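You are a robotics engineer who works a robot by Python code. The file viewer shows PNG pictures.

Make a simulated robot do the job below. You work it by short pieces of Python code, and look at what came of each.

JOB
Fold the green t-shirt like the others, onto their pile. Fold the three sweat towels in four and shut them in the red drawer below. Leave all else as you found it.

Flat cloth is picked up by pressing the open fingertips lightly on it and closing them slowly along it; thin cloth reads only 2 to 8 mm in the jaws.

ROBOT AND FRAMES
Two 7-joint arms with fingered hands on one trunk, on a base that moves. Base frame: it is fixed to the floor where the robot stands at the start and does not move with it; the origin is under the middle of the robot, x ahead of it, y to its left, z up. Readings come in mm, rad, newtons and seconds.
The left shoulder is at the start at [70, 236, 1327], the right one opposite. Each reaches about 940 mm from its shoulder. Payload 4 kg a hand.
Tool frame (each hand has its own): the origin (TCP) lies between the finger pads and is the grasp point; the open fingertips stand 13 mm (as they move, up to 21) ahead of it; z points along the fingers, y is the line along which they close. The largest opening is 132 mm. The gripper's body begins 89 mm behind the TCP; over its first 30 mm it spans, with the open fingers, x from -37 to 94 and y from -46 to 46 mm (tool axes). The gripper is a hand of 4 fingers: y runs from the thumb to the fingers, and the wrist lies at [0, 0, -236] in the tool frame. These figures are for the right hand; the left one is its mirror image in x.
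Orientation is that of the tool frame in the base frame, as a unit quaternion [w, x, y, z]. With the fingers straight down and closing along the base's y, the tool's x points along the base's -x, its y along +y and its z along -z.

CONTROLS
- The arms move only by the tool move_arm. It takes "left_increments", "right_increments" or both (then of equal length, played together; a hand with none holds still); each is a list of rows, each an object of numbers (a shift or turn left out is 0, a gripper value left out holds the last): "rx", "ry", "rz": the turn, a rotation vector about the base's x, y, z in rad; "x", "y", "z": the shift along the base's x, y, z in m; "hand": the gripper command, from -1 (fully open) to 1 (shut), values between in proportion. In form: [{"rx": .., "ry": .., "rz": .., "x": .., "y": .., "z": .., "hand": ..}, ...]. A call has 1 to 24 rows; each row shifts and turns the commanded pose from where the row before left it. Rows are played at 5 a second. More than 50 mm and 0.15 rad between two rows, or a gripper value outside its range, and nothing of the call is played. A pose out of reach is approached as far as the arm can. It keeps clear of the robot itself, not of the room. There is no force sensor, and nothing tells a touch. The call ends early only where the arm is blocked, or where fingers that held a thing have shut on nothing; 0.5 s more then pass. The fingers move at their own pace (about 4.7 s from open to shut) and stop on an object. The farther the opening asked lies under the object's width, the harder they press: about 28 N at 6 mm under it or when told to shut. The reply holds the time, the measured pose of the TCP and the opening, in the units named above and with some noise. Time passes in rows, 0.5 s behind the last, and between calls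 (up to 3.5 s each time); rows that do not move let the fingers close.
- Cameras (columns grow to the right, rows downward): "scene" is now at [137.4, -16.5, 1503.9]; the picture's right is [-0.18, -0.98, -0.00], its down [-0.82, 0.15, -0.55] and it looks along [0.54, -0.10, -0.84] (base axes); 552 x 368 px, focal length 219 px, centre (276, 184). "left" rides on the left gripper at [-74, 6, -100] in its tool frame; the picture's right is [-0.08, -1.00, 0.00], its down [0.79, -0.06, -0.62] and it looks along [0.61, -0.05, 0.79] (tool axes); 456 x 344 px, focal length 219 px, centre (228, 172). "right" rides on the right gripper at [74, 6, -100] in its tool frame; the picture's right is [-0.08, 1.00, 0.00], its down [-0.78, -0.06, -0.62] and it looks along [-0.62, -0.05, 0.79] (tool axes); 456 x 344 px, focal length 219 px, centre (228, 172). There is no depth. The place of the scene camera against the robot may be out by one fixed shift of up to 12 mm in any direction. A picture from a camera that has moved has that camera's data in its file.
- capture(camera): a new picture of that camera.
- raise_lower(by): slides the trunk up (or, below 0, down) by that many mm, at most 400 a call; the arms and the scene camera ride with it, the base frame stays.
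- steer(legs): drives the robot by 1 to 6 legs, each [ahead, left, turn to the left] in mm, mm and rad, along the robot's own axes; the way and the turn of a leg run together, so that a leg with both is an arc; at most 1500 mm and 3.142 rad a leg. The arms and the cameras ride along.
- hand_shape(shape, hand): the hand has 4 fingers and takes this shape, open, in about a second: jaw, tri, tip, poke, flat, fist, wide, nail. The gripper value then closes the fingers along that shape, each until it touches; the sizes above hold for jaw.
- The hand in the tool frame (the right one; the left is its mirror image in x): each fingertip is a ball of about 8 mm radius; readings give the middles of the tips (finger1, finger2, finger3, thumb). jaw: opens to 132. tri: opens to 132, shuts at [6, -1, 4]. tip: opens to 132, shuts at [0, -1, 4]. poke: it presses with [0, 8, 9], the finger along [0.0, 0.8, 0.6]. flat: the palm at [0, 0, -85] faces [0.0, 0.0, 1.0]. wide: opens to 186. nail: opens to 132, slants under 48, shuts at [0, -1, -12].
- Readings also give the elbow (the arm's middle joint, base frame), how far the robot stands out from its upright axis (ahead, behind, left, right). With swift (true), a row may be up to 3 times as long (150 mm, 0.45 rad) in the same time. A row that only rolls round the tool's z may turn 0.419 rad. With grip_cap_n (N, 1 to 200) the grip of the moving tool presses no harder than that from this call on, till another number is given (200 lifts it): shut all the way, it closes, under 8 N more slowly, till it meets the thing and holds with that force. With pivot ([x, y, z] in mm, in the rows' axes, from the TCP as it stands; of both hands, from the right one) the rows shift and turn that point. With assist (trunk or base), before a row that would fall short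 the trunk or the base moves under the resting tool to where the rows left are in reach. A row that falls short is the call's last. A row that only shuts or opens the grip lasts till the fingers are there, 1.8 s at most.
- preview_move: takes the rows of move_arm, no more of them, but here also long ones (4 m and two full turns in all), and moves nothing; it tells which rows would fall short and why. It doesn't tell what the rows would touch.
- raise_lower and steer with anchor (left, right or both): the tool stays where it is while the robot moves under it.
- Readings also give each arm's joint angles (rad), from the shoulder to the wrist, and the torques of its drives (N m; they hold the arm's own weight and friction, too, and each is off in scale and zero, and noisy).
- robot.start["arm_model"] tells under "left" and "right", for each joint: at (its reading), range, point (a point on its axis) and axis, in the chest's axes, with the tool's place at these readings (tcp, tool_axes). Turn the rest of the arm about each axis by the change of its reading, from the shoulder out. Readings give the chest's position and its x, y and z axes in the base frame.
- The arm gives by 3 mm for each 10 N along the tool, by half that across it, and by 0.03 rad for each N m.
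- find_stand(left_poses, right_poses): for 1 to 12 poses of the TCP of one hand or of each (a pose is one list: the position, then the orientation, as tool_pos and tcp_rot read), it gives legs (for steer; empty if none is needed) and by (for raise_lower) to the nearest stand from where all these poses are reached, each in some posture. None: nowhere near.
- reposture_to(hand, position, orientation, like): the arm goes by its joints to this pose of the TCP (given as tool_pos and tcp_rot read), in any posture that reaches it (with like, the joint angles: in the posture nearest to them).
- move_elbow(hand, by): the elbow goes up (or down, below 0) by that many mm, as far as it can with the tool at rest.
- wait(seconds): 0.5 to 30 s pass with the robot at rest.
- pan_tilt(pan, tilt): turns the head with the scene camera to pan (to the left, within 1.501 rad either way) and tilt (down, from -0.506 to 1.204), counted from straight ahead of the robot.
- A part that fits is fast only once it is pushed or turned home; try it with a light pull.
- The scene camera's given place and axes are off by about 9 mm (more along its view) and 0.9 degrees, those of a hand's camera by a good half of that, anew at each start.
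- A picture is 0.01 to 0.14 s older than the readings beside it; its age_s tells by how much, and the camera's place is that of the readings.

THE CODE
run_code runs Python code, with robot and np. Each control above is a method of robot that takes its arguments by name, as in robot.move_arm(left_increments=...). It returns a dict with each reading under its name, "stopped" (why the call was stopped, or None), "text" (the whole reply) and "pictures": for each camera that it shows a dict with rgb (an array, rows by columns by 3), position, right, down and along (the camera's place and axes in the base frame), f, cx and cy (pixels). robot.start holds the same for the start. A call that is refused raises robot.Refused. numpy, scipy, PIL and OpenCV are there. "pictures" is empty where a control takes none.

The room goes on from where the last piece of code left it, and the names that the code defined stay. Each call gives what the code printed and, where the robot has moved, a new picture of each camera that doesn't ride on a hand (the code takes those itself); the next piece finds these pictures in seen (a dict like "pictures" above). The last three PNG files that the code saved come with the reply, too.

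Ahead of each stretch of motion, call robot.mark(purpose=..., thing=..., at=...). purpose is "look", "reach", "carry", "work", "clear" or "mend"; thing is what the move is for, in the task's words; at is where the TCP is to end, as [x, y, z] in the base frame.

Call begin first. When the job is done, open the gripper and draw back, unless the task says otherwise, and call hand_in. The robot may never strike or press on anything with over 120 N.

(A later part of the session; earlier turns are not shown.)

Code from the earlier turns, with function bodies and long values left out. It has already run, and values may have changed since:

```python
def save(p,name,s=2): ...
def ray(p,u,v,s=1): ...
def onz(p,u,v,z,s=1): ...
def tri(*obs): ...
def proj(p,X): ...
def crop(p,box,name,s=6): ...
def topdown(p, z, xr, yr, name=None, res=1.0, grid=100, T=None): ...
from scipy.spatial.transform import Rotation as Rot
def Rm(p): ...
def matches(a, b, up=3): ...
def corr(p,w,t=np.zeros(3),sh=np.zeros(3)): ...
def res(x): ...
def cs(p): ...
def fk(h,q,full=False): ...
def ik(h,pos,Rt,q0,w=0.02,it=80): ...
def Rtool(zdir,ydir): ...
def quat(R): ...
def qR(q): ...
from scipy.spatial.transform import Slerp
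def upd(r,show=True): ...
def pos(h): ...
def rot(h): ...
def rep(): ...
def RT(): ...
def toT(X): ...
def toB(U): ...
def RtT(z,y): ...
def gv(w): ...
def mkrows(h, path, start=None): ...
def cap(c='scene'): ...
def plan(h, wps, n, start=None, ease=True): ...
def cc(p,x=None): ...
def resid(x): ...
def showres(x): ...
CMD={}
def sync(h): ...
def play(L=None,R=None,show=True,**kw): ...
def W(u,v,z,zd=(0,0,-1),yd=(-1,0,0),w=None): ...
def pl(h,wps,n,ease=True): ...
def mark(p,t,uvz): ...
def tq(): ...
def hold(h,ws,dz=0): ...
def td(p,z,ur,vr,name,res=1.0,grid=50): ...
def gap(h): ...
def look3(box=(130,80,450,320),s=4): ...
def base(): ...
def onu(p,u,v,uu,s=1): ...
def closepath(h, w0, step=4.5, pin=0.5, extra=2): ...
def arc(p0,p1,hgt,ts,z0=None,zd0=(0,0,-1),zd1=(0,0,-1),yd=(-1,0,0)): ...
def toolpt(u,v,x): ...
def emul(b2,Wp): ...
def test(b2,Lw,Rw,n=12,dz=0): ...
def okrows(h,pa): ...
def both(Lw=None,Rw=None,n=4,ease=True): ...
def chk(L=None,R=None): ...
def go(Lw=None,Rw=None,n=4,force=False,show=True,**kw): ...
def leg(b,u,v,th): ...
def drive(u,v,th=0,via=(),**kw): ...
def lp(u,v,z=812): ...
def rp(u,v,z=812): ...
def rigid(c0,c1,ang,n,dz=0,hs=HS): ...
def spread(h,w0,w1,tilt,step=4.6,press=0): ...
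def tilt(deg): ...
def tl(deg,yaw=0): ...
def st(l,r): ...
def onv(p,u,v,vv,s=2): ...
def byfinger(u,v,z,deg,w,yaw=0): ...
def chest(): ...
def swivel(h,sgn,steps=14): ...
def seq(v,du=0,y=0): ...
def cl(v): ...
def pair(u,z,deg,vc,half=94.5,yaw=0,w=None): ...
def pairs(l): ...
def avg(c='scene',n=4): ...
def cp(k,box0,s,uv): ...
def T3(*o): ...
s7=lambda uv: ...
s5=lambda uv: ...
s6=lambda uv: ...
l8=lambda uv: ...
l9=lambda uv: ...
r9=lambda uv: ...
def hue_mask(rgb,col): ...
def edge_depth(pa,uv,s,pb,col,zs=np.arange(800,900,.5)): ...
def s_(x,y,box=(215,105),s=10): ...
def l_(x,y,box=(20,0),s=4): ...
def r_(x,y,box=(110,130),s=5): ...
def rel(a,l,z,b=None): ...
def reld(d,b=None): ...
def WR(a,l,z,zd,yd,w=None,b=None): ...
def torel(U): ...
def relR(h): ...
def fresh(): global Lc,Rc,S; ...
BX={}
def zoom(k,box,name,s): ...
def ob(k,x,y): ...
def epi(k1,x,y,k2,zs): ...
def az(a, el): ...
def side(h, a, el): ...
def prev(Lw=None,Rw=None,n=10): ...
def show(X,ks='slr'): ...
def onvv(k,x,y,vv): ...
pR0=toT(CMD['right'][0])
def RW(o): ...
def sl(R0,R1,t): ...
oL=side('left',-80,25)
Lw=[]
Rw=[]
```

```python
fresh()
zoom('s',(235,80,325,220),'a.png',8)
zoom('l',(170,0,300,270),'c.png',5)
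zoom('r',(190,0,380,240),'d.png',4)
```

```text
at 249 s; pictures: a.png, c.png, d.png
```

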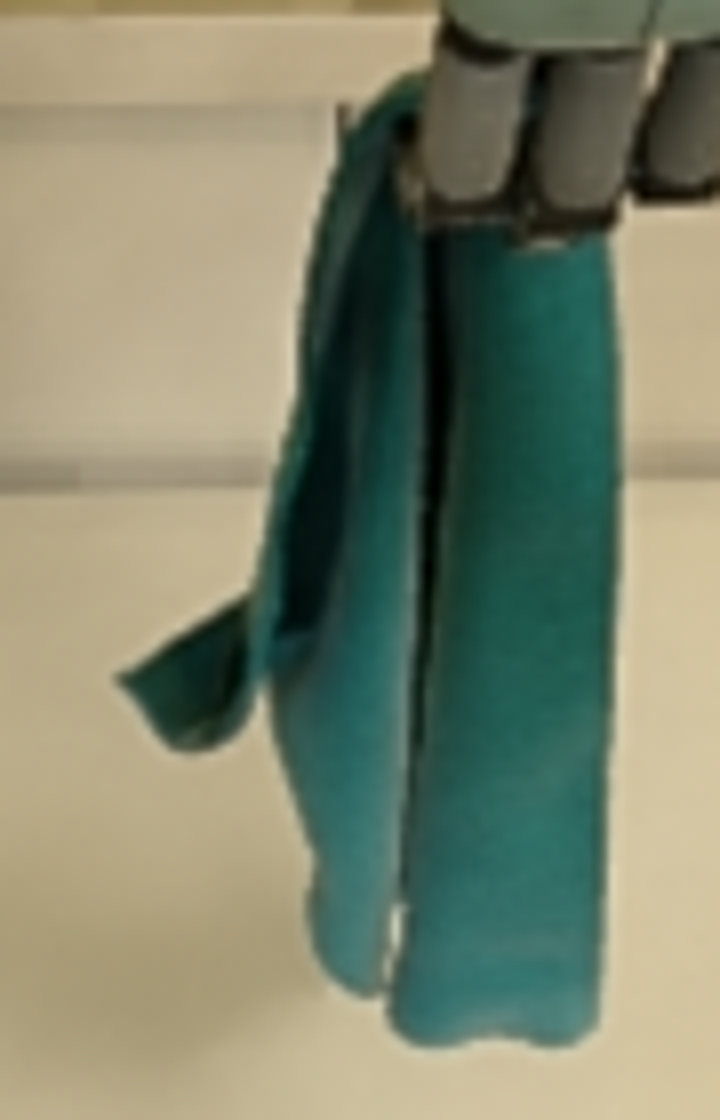

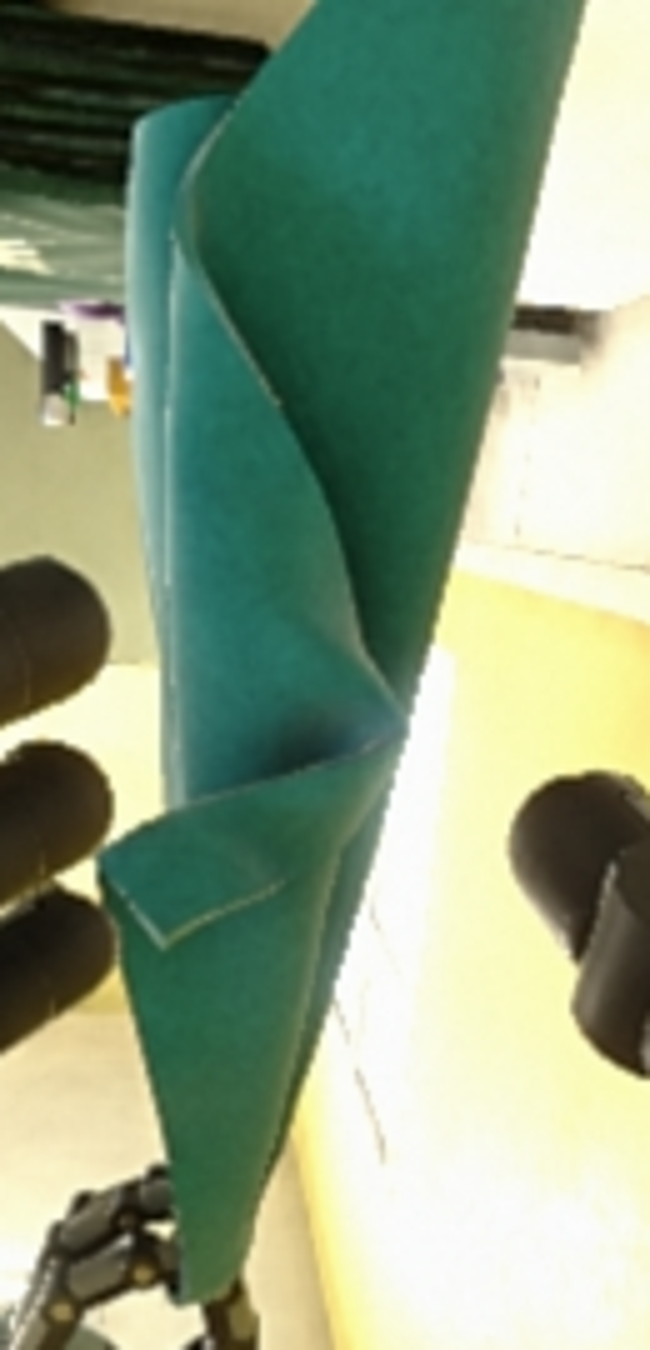

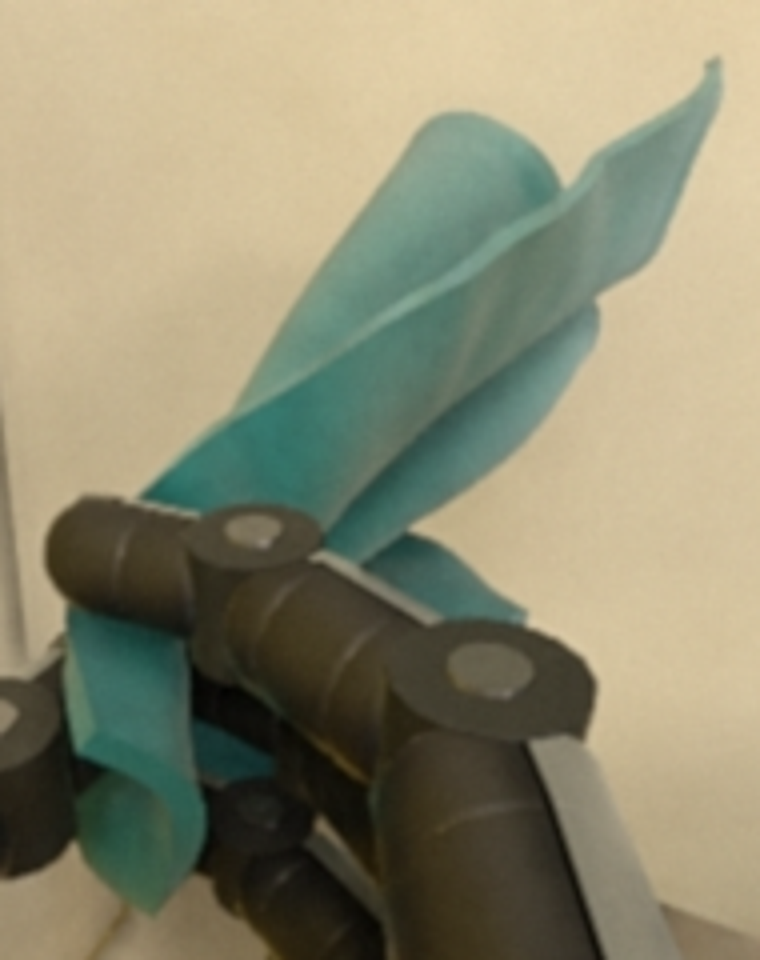

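```python
print('K1',T3(ob('s',117,680),ob('l',163,944)))
for xy in [(102,858),(135,905),(225,905),(285,880),(340,850),(405,735),(355,630),(125,1000),(180,200),(185,808)]:
    print(xy)
    for vv in (900,915,930,945,960): X=onvv('l',*xy,vv); print('   ',X,end=''); show(toB(X),'sr')
```

```text
K1 (array([ 310.,  963., 1118.]), [0.5, 0.5])
(102, 858)
    [ 291.  900. 1117.]   s [326. 728.]   r [546. 550.]
    [ 292.  915. 1112.]   s [276. 737.]   r [531. 584.]
    [ 293.  930. 1107.]   s [227. 746.]   r [518. 615.]
    [ 294.  945. 1102.]   s [178. 755.]   r [505. 643.]
    [ 294.  960. 1097.]   s [130. 766.]   r [497. 669.]
(135, 905)
    [ 301.  900. 1132.]   s [325. 668.]   r [499. 565.]
    [ 302.  915. 1126.]   s [275. 680.]   r [487. 597.]
    [ 302.  930. 1120.]   s [225. 695.]   r [480. 627.]
    [ 302.  945. 1114.]   s [176. 709.]   r [473. 654.]
    [ 303.  960. 1108.]   s [129. 720.]   r [463. 678.]
(225, 905)
    [ 328.  900. 1131.]   s [324. 604.]   r [407. 538.]
    [ 327.  915. 1125.]   s [275. 622.]   r [406. 573.]
    [ 326.  930. 1119.]   s [227. 638.]   r [406. 604.]
    [ 325.  945. 1113.]   s [179. 655.]   r [405. 632.]
    [ 324.  960. 1107.]   s [133. 671.]   r [405. 658.]
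(285, 880)
    [ 346.  900. 1122.]   s [323. 584.]   r [358. 510.]
    [ 344.  915. 1116.]   s [276. 603.]   r [363. 545.]
    [ 342.  930. 1111.]   s [229. 619.]   r [366. 578.]
    [ 340.  945. 1106.]   s [183. 635.]   r [370. 609.]
    [ 338.  960. 1100.]   s [137. 654.]   r [373. 636.]
(340, 850)
    [ 362.  900. 1111.]   s [323. 573.]   r [322. 483.]
    [ 359.  915. 1107.]   s [277. 589.]   r [329. 521.]
    [ 357.  930. 1102.]   s [232. 605.]   r [334. 554.]
    [ 354.  945. 1097.]   s [186. 623.]   r [341. 585.]
    [ 351.  960. 1092.]   s [141. 641.]   r [347. 614.]
(405, 735)
    [ 378.  900. 1075.]   s [324. 616.]   r [317. 432.]
    [ 374.  915. 1072.]   s [280. 631.]   r [325. 470.]
    [ 371.  930. 1069.]   s [237. 644.]   r [330. 505.]
    [ 367.  945. 1066.]   s [194. 659.]   r [337. 538.]
    [ 364.  960. 1063.]   s [151. 672.]   r [341. 569.]
(355, 630)
    [ 360.  900. 1046.]   s [325. 710.]   r [391. 413.]
    [ 357.  915. 1044.]   s [282. 721.]   r [393. 451.]
    [ 355.  930. 1043.]   s [240. 728.]   r [391. 487.]
    [ 352.  945. 1041.]   s [197. 739.]   r [393. 520.]
    [ 350.  960. 1039.]   s [155. 748.]   r [393. 551.]
(125, 1000)
    [ 299.  900. 1163.]   s [324. 598.]   r [480. 623.]
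    [ 300.  915. 1156.]   s [271. 614.]   r [469. 653.]
    [ 300.  930. 1148.]   s [220. 634.]   r [463. 679.]
    [ 301.  945. 1141.]   s [169. 649.]   r [454. 702.]
    [ 301.  960. 1134.]   s [120. 667.]   r [449. 725.]
(180, 200)
    [306. 900. 945.]   s [329. 994.]   r [587. 356.]
    [306. 915. 948.]   s [289. 990.]   r [575. 393.]
    [306. 930. 951.]   s [249. 986.]   r [563. 428.]
    [306. 945. 955.]   s [209. 981.]   r [551. 463.]
    [306. 960. 958.]   s [168. 978.]   r [540. 496.]
(185, 808)
    [ 315.  900. 1101.]   s [325. 703.]   r [476. 506.]
    [ 314.  915. 1096.]   s [278. 716.]   r [472. 541.]
    [ 314.  930. 1092.]   s [231. 725.]   r [464. 574.]
    [ 314.  945. 1088.]   s [184. 734.]   r [457. 605.]
    [ 313.  960. 1083.]   s [138. 748.]   r [454. 632.]
at 249 s; pictures: none, as the robot has not moved
```

```python
cp=np.array([319,939,1104.]); Rt=Rtool((0.42,-0.79,-0.44),(0.05,0.5,-0.86)); oK=dict(zd=Rt[:,2],yd=Rt[:,1])
pf=cp+15*Rt[:,1]-4*Rt[:,2]
mark('reach','teal sweat towel, second corner',pf)
ok=go([W(*(pf-55*Rt[:,2]),w=40,**oK)],None,n=8)
fresh()
zoom('s',(170,100,320,220),'a.png',7)
zoom('l',(120,20,340,300),'c.png',4)
zoom('r',(190,0,456,240),'d.png',4)
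```

```text
t 252.0 stop None base [494.5, 520.6, -0.117] chest z 1325.7
  left uvz [ 294.6  992.4 1117.3] w 39.8 z [ 0.42 -0.79 -0.44] y [ 0.05  0.51 -0.86] q [ 1.83  1.27 -2.14  2.33 -0.17 -0.02 -2.03]
  right uvz [ 330.9  851.6 1285. ] w 0.0 z [ 0.5   0.04 -0.87] y [-0.86 -0.08 -0.5 ] q [ 2.52  0.37 -1.91  2.01 -1.2   0.28 -0.02]
  err {'left': [-0.3, -0.9, 0.2]}
at 252 s; pictures: scene, a.png, c.png, d.png
```

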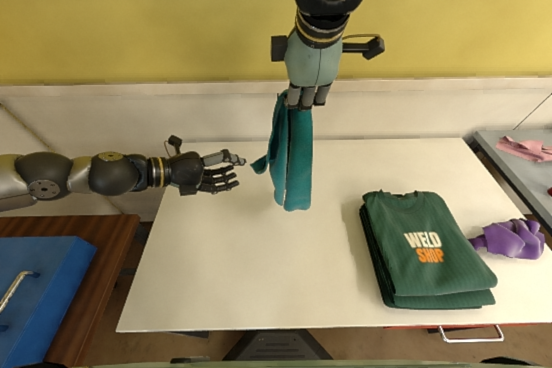

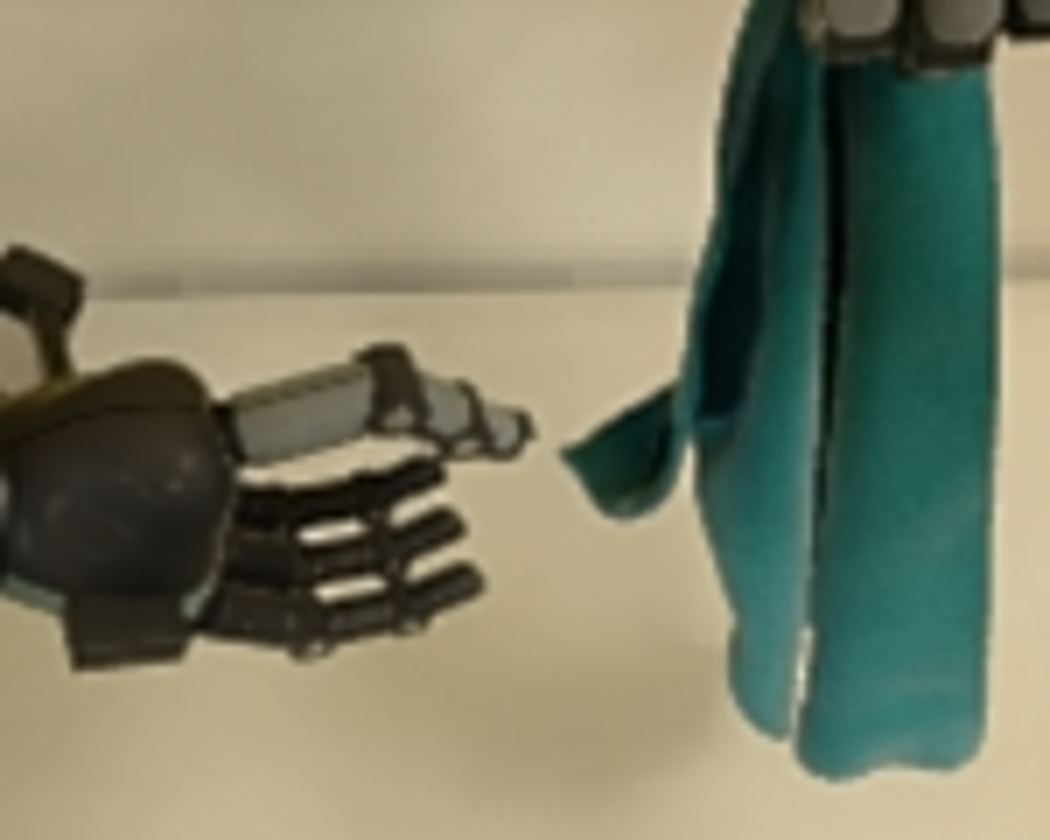

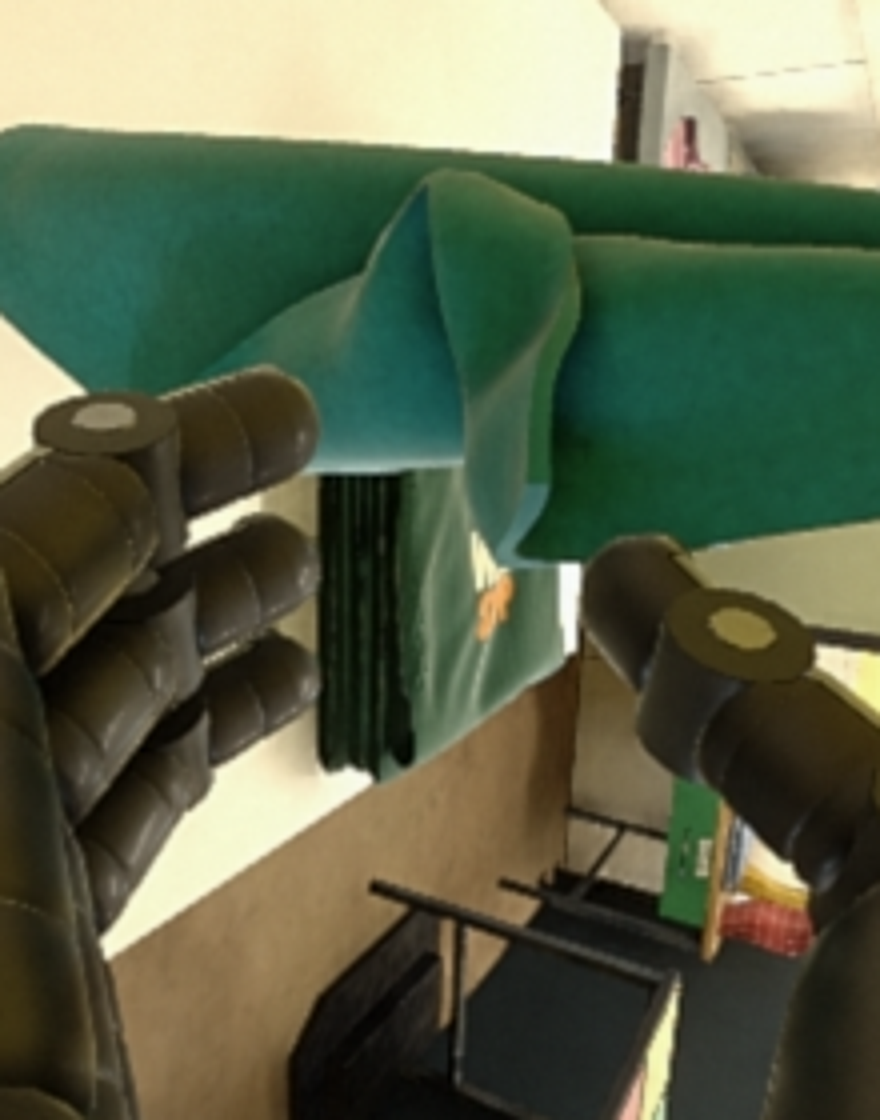

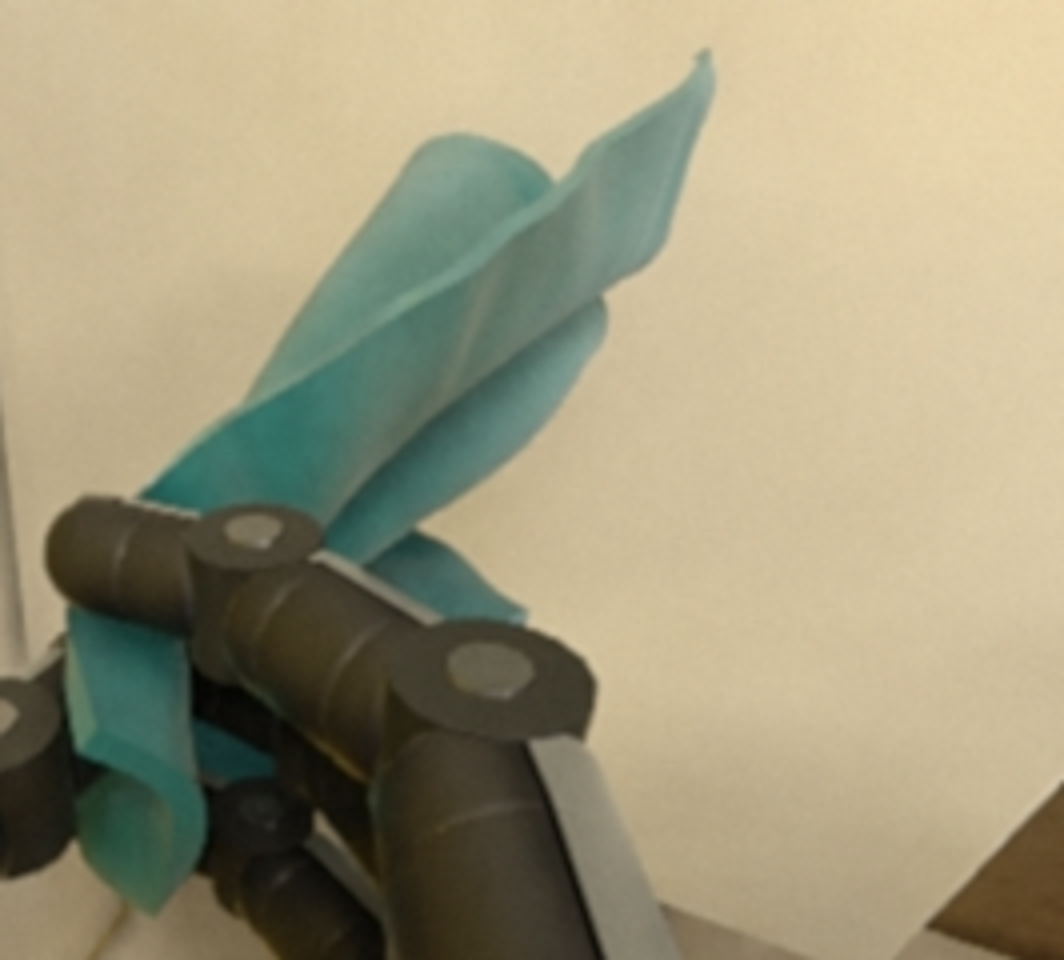

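```python
def intool(h,U): return (rot(h).T@(toB(U)-pos(h))).round(0)
K,e=T3(ob('s',561,455),ob('l',538,484)); print(K,e,intool('left',K))
K,e=T3(ob('s',625,517),ob('l',505,562)); print(K,e,intool('left',K))
K,e=T3(ob('s',672,385),ob('l',570,300)); print(K,e,intool('left',K))
print(intool('left',cp)); show(toB(cp))
```

```text
[ 309.  962. 1118.] [0.8, 0.8] [ -3. -15.  30.]
[ 292.  940. 1104.] [1.7, 1.7] [ 24. -15.  46.]
[ 346.  924. 1110.] [4.0, 4.0] [-21. -26.  79.]
[ -0. -14.  58.]
   s [629. 463.]   l [519. 419.]   r [434. 610.]
at 252 s; pictures: none, as the robot has not moved
```

```python
L=pl('left',[W(*(pf+2*Rt[:,2]),w=40,**oK)],4)
play(L,None,show=False)
play(closepath('left',40,pin=0.42),None)
print(gap('right'),gap('left'))
fresh()
zoom('s',(170,100,320,220),'a.png',7)
zoom('l',(120,20,340,300),'c.png',4)
```

```text
t 256.9 stop None base [494.5, 520.6, -0.117] chest z 1326.6
  left uvz [ 317.3  939.9 1104.2] w 0.0 z [ 0.42 -0.79 -0.44] y [ 0.05  0.51 -0.86] q [ 1.75  1.05 -2.12  2.26 -0.08 -0.13 -1.98]
  right uvz [ 331.   851.5 1285. ] w 0.0 z [ 0.5   0.04 -0.87] y [-0.86 -0.08 -0.5 ] q [ 2.52  0.37 -1.91  2.01 -1.2   0.27 -0.02]
  err {'left': [-0.8, -0.8, -0.4]}
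19.4 17.7
at 257 s; pictures: scene, a.png, c.png
```

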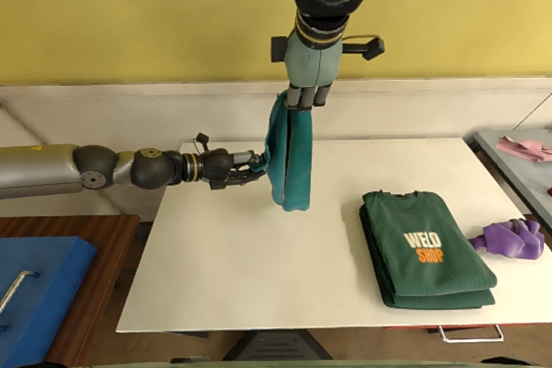

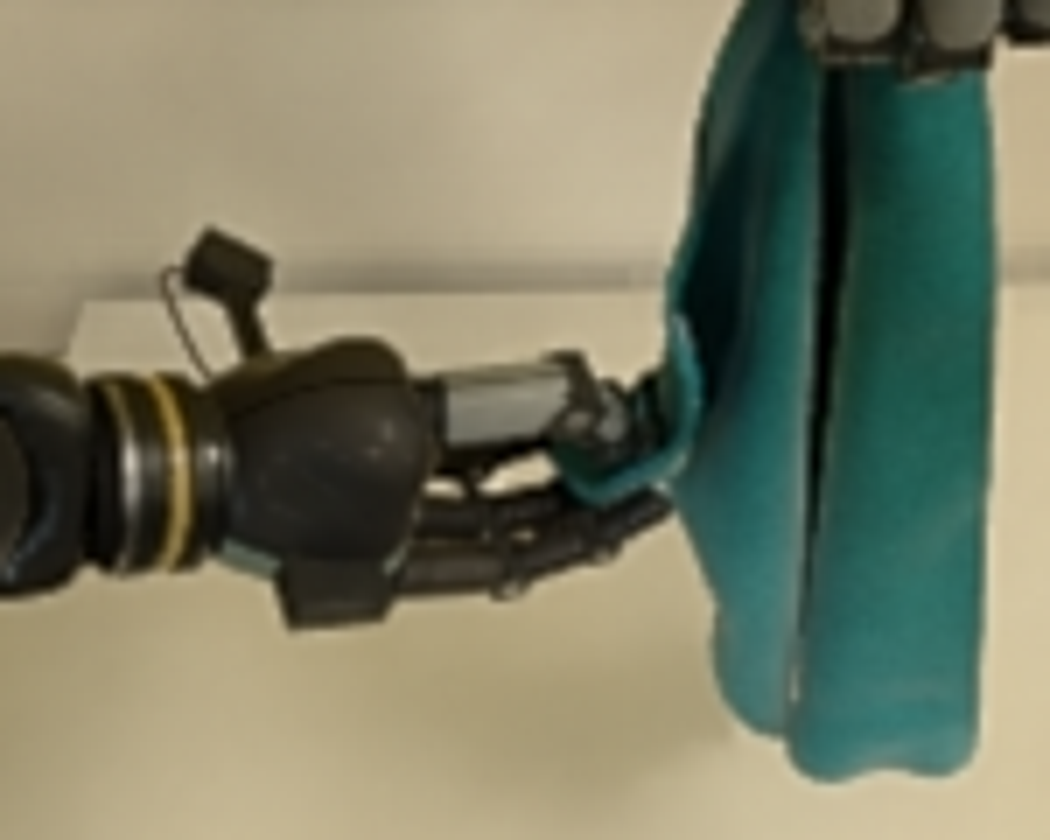

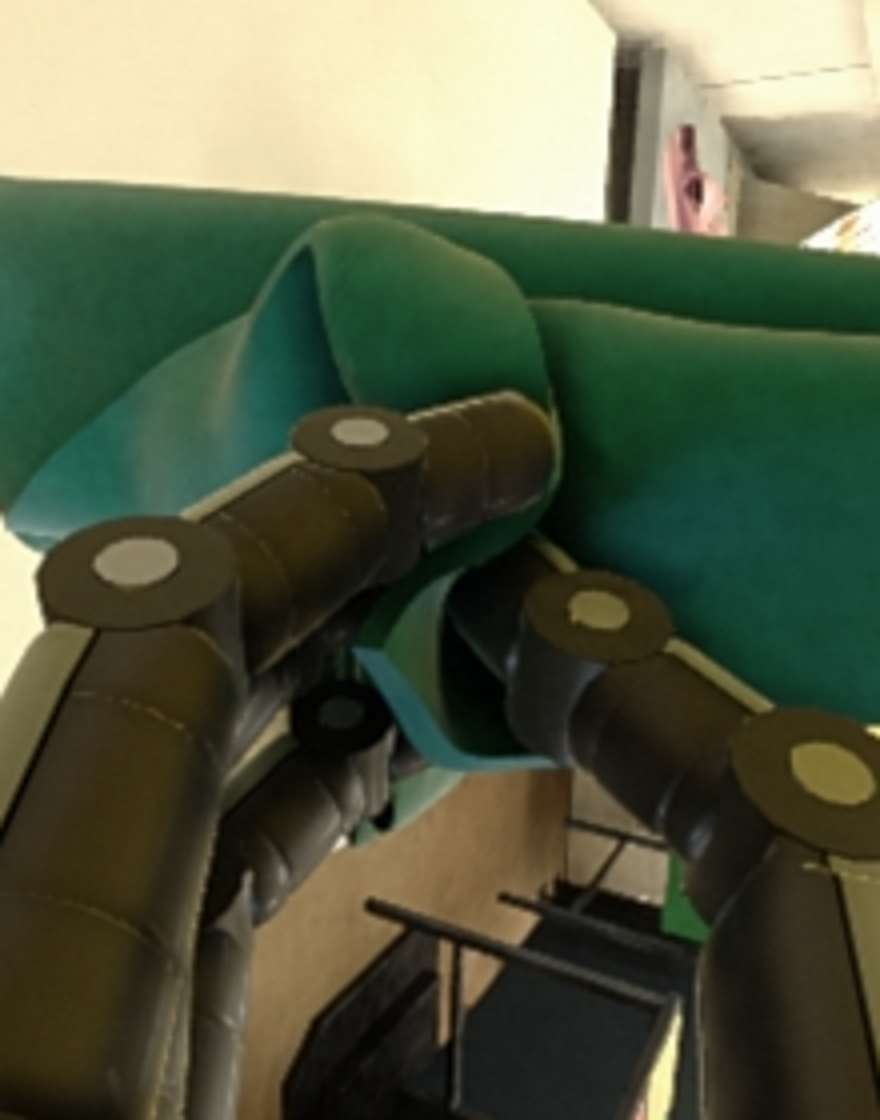

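```python
mark('work','teal sweat towel, spread it',(330,1035,1225))
pR0=toT(CMD['right'][0]); pL0=toT(CMD['left'][0]); d0=pL0-pR0
RL1=RtT((0.36,-0.28,-0.89),(-0.93,0,-0.37)); RR1=RtT((0.37,0.05,-0.93),(-0.93,0,-0.37))
Lw=[];Rw=[]
for t in (0.25,0.5,0.75,1):
    pr=pR0+t*(np.array([330,770,1225])-pR0)
    a=np.radians(26+t*64); r_=202+t*60; d=np.array([d0[0]*(1-t),np.sin(a)*r_,-np.cos(a)*r_])
    Lw.append((toB(pr+d),sl(CMD['left'][1],RL1,t),None)); Rw.append((toB(pr),sl(CMD['right'][1],RR1,t),None))
ok=go(Lw,Rw,n=11); print(ok,gap('left'),gap('right'))
robot.wait(seconds=0.5)
look3((150,40,410,280),4)
```

```text
t 260.2 stop None base [494.5, 520.6, -0.117] chest z 1325.5
  left uvz [ 328.9 1027.8 1225.4] w 0.0 z [ 0.36 -0.28 -0.89] y [-0.93  0.   -0.38] q [ 2.33  0.8  -1.91  2.13 -1.1   0.25 -0.21]
  right uvz [ 330.6  773.1 1225. ] w 0.0 z [ 0.37  0.06 -0.93] y [-0.93 -0.   -0.37] q [ 2.44  0.57 -2.02  2.08 -1.17  0.28 -0.1 ]
  err {'left': [-1.1, -4.2, 0.4], 'right': [0.6, 3.1, 0.0]}
True 19.0 19.4
at 261 s; pictures: scene, a.png, b.png
```

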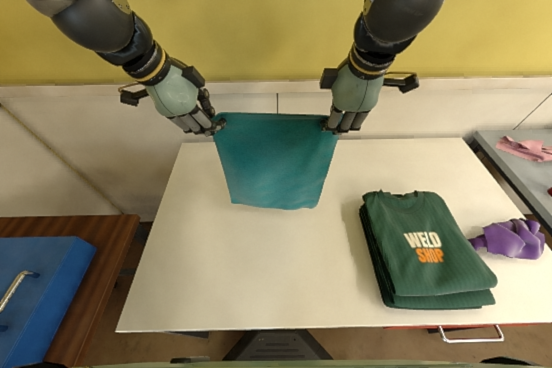

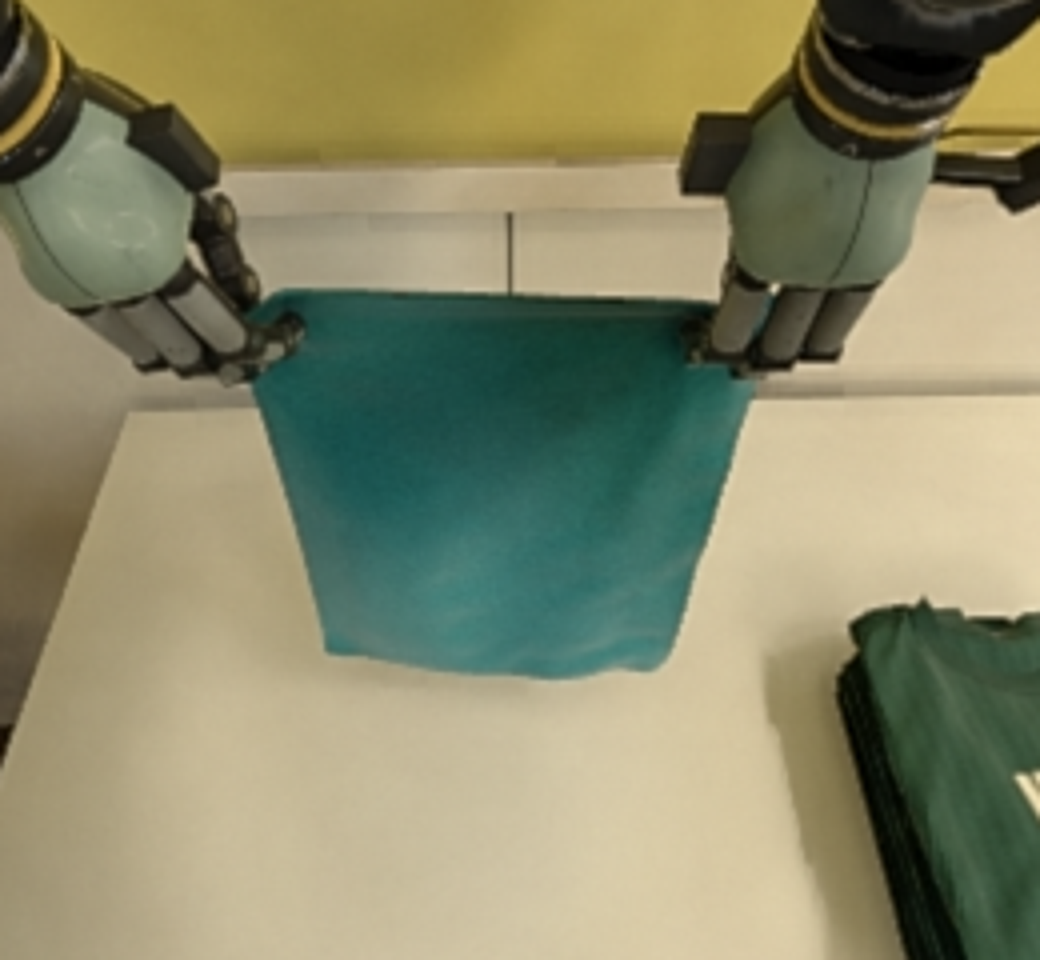

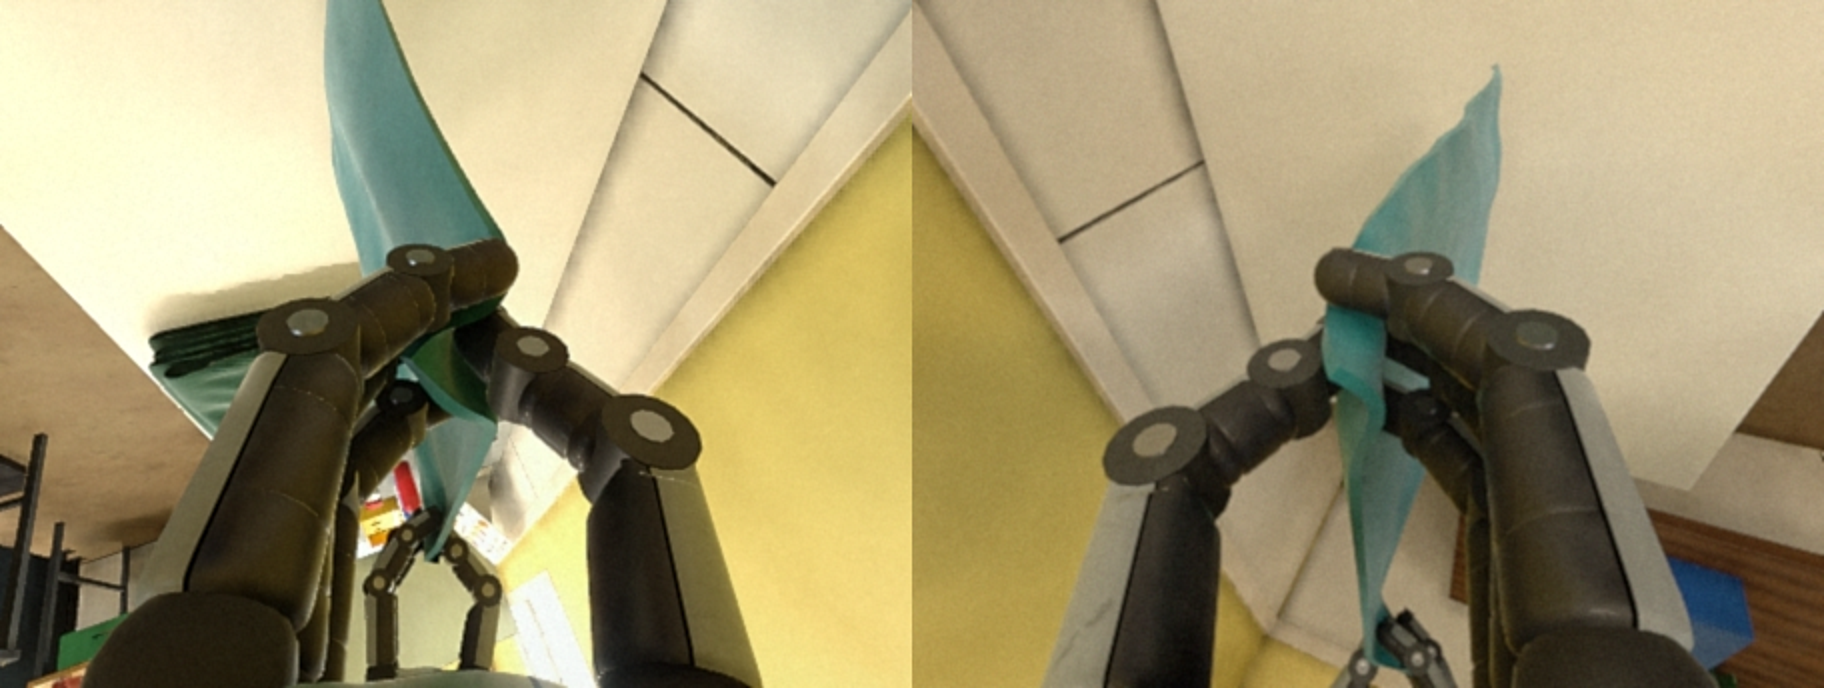

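```python
L=pl('left',[(CMD['left'][0]+RT()@[0,-6,0],CMD['left'][1],None)],1); R=pl('right',[(CMD['right'][0]+RT()@[0,5,0],CMD['right'][1],None)],1)
play(L,R)
fresh()
zoom('s',(200,100,350,225),'a.png',7)
zoom('l',(140,0,290,300),'c.png',4)
zoom('r',(180,20,320,344),'d.png',4)
```

```text
t 263.0 stop None base [494.5, 520.6, -0.117] chest z 1325.6
  left uvz [ 329.7 1024.4 1224.4] w 0.0 z [ 0.36 -0.28 -0.89] y [-0.93 -0.   -0.37] q [ 2.32  0.79 -1.9   2.12 -1.1   0.25 -0.2 ]
  right uvz [ 331.4  775.7 1225.1] w 0.0 z [ 0.37  0.05 -0.93] y [-0.93 -0.   -0.37] q [ 2.44  0.56 -2.01  2.07 -1.17  0.28 -0.09]
  err {'left': [-0.3, -1.6, -0.6], 'right': [1.4, 0.7, 0.1]}
at 263 s; pictures: scene, a.png, c.png, d.png
```

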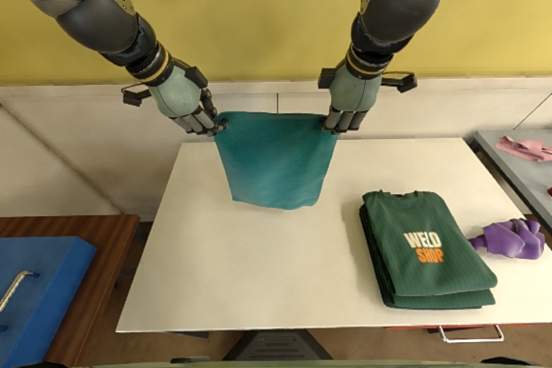

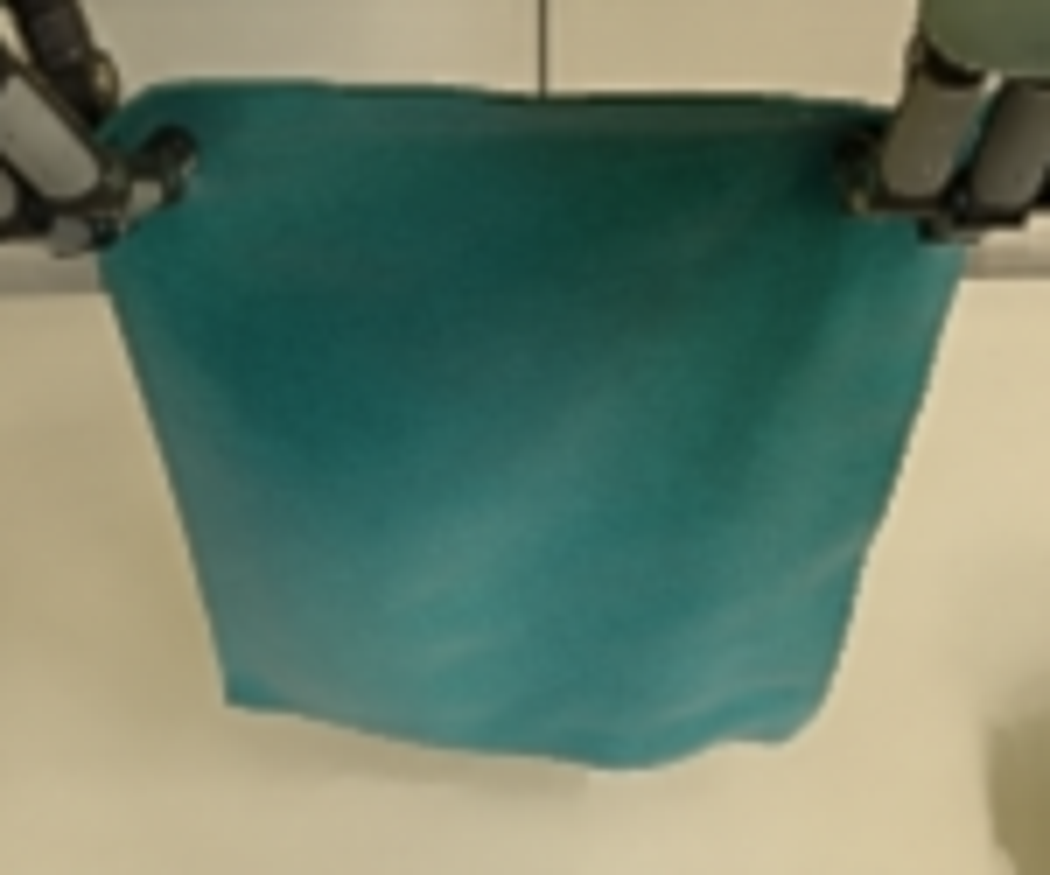

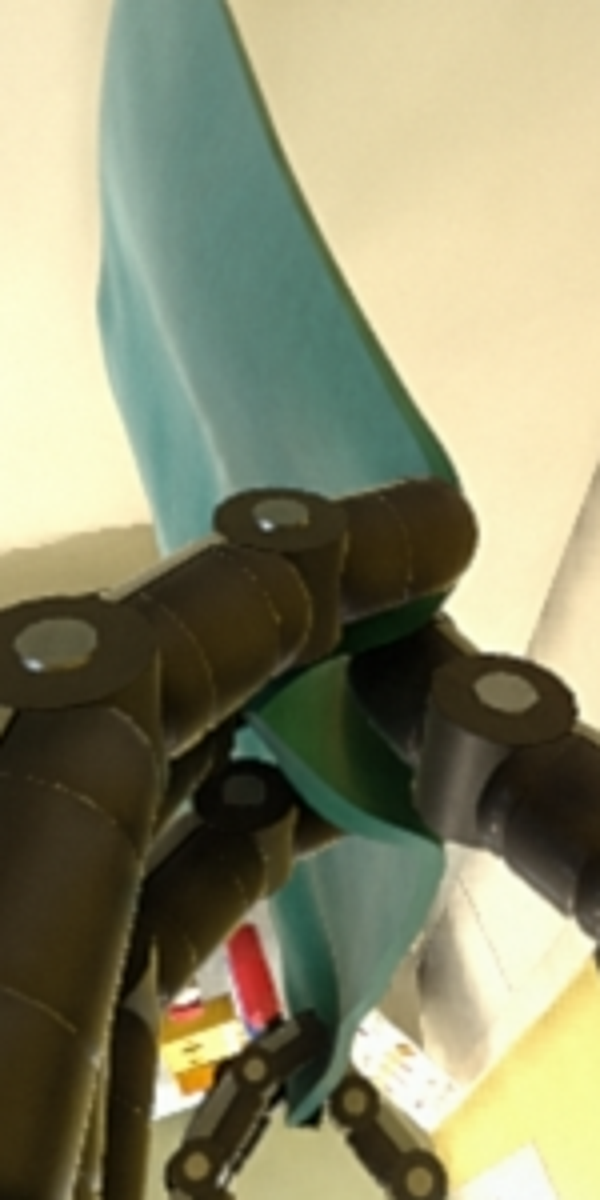

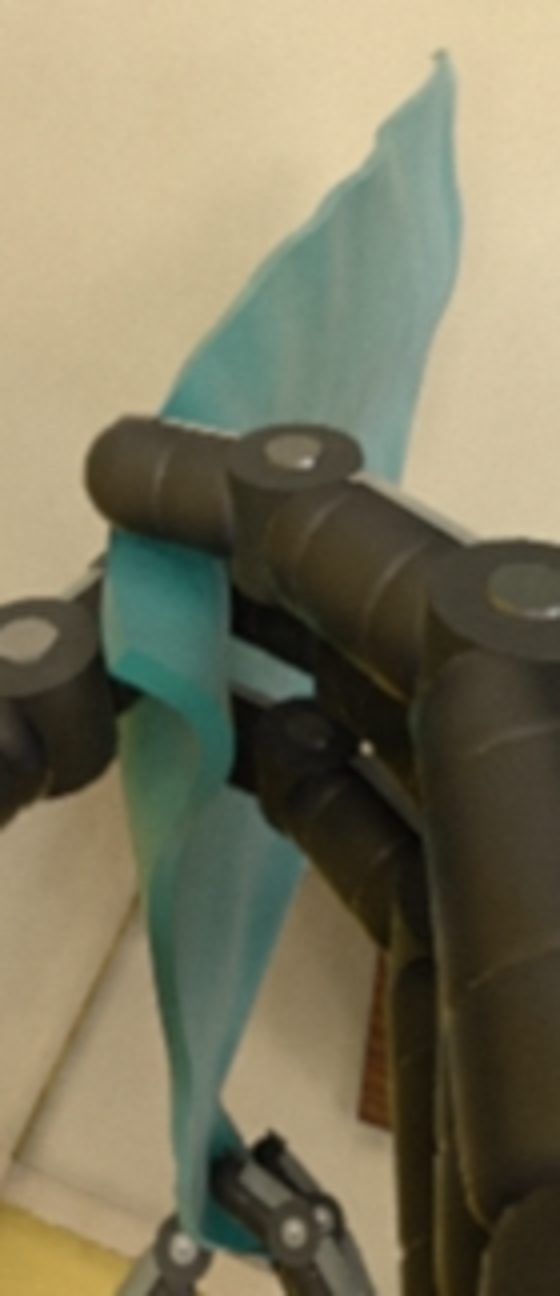

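```python
def onuu(k,x,y,uu):
    p,a,b,_=ob(k,x,y); return onu(p,a,b,uu).round(0)
def onzz(k,x,y,z):
    p,a,b,_=ob(k,x,y); return toT(onz(p,a,b,z)).round(0)
print('BR');epi('r',440,50,'s',[850,870,890,910])
for xy in [(228,702),(430,745),(630,770),(780,742),(820,705)]:
    print(xy,[onuu('s',*xy,uu).tolist() for uu in (320,340,360)])
print('Lcam');epi('l',100,310,'s',[850,870,890]); epi('l',225,0,'s',[900,950,1000,1050])
```

```text
BR
   [355. 764. 850.] s [801. 743.]
   [352. 761. 870.] s [813. 726.]
   [350. 758. 890.] s [827. 709.]
   [347. 755. 910.] s [840. 691.]
(228, 702) [[320.0, 1032.0, 950.0], [340.0, 1039.0, 919.0], [360.0, 1046.0, 889.0]]
(430, 745) [[320.0, 946.0, 911.0], [340.0, 949.0, 879.0], [360.0, 951.0, 846.0]]
(630, 770) [[320.0, 854.0, 886.0], [340.0, 851.0, 852.0], [360.0, 848.0, 818.0]]
(780, 742) [[320.0, 786.0, 909.0], [340.0, 780.0, 876.0], [360.0, 773.0, 844.0]]
(820, 705) [[320.0, 772.0, 940.0], [340.0, 765.0, 909.0], [360.0, 758.0, 878.0]]
Lcam
   [336. 855. 850.] s [623. 779.]
   [335. 867. 870.] s [599. 761.]
   [333. 879. 890.] s [574. 743.]
   [ 397. 1003.  900.] s [320. 625.]
   [ 384. 1019.  950.] s [271. 585.]
   [ 371. 1034. 1000.] s [215. 539.]
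   [ 358. 1050. 1050.] s [151. 486.]
at 263 s; pictures: none, as the robot has not moved
```

```python
vL,vR=1025,776
def two(u,z,tilt,yl=-14,yr=5,vl=None,vr=None,w=None,du=0):
    return W(u+du/2,vL if vl is None else vl,z,w=w,**tl(tilt,yl)),W(u-du/2,vR if vr is None else vr,z,w=w,**tl(tilt,yr))
def lean(tilt,ln):
    o=tl(tilt); R=Rtool(o['zd'],o['yd'])@Rot.from_euler('y',np.radians(ln)).as_matrix(); return dict(zd=R[:,2],yd=R[:,1])
print(lean(22,16))
u0=262
pts=[(u0+15,1195,20),(u0,1166,16),(u0+35,1150,12),(u0+90,1108,12),(u0+150,1048,14),(u0+215,983,20),(u0+245,950,26)]
Lw=[W(u,vL,z,**lean(t,15)) for u,z,t in pts]; Rw=[W(u,vR,z,**lean(t,-3)) for u,z,t in pts]
r=prev(Lw,Rw,18)
```

```text
{'zd': array([ 0.36 , -0.276, -0.891]), 'yd': array([-0.927,  0.   , -0.375])}
18 ['every row is in reach']
at 264 s; pictures: scene
```

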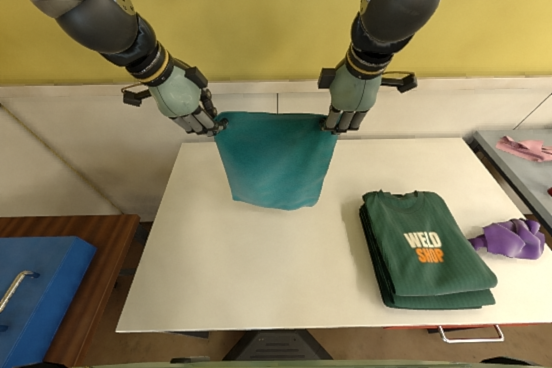

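```python
mark('work','teal sweat towel, first fold',(u0+245,900,950))
ok=go(Lw[:2],Rw[:2],n=6,show=False)
ok=go(Lw[2:],Rw[2:],n=16)
print(gap('left'),gap('right'))
look3((150,80,410,300),4)
```

```text
t 270.3 stop None base [494.5, 520.6, -0.117] chest z 1325.5
  left uvz [ 506.5 1023.7  947.9] w 0.0 z [ 0.42 -0.26 -0.87] y [-0.9   0.   -0.44] q [ 1.72  0.5  -2.16  1.47 -0.59 -0.06 -0.62]
  right uvz [508.  776.9 949.9] w 0.0 z [ 0.44  0.05 -0.9 ] y [-0.9   0.   -0.44] q [ 1.74  0.36 -2.17  1.43 -0.8  -0.15 -0.49]
  err {'left': [-0.5, -1.3, -2.1], 'right': [1.0, 0.9, -0.1]}
19.0 19.4
at 270 s; pictures: scene, a.png, b.png
```

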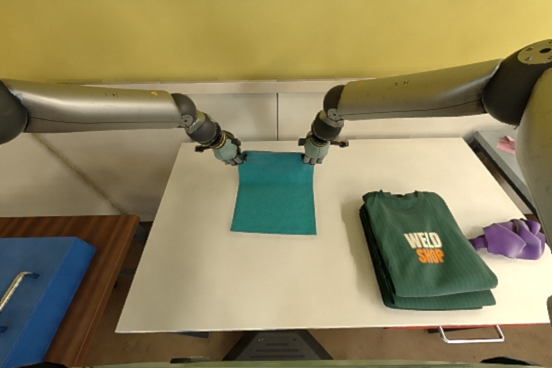

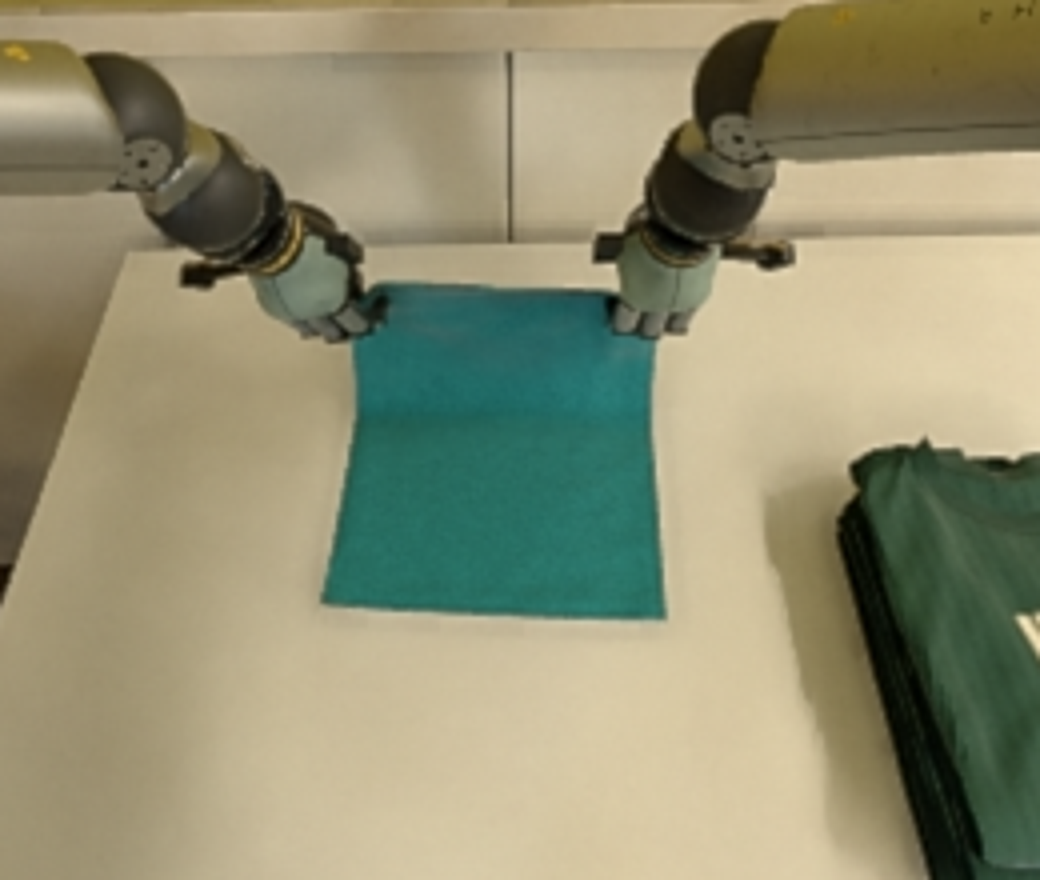

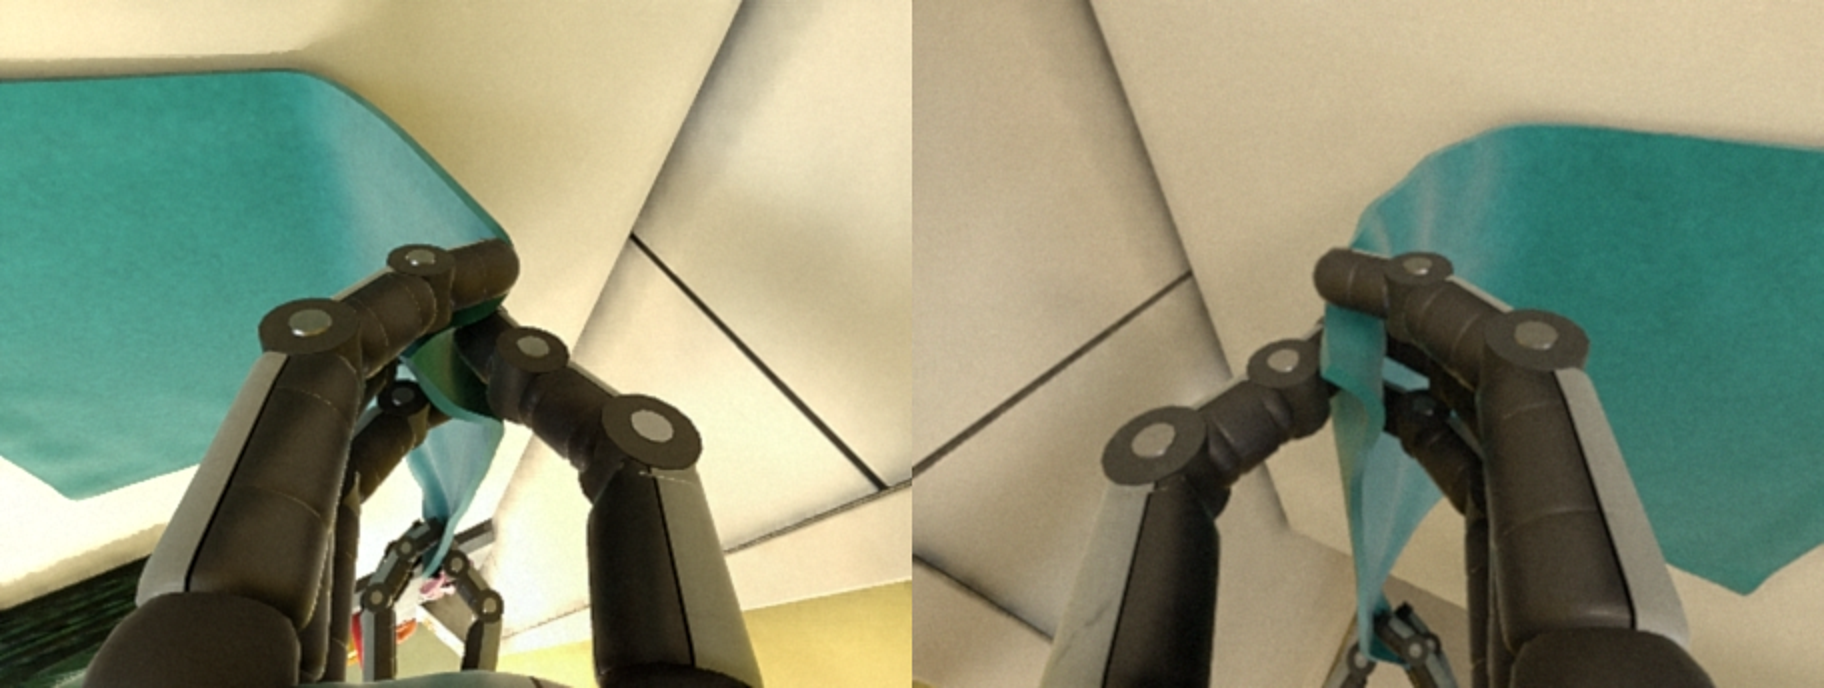

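```python
BX['s']=((150,80),4); BX['l']=((0,0),2); BX['r']=((-456,0),2)
print('NL',onzz('s',321,603,808),onzz('r',1748,596,808))
print('NR',onzz('s',666,619,808),onzz('l',75,499,808))
print('left side',onzz('l',0,84,808),onzz('l',260,71,808),onzz('s',356,430,808))
print('right side',onzz('r',1820,150,808),onzz('r',1560,125,808),onzz('s',652,440,808))
# held corners
p,a,b,_=ob('l',400,357);o_,d_=ray(p,a,b)
for t in (80,90,100,110): print('L corner',intool('left',toT(o_+t*d_)))
p,a,b,_=ob('r',1325,370);o_,d_=ray(p,a,b)
for t in (80,90,100,110): print('R corner',intool('right',toT(o_+t*d_)))
```

```text
NL [ 287. 1060.  808.] [ 280. 1067.  808.]
NR [267. 762. 808.] [263. 757. 808.]
left side [ 395. 1046.  808.] [ 479. 1042.  808.] [ 473. 1045.  808.]
right side [386. 755. 808.] [476. 751. 808.] [455. 752. 808.]
L corner [-25.  13. -41.]
L corner [-19.  14. -33.]
L corner [-13.  15. -26.]
L corner [ -6.  16. -18.]
R corner [ 28.  -3. -36.]
R corner [ 22.  -5. -29.]
R corner [ 15.  -6. -21.]
R corner [  9.  -7. -14.]
at 270 s; pictures: none, as the robot has not moved
```

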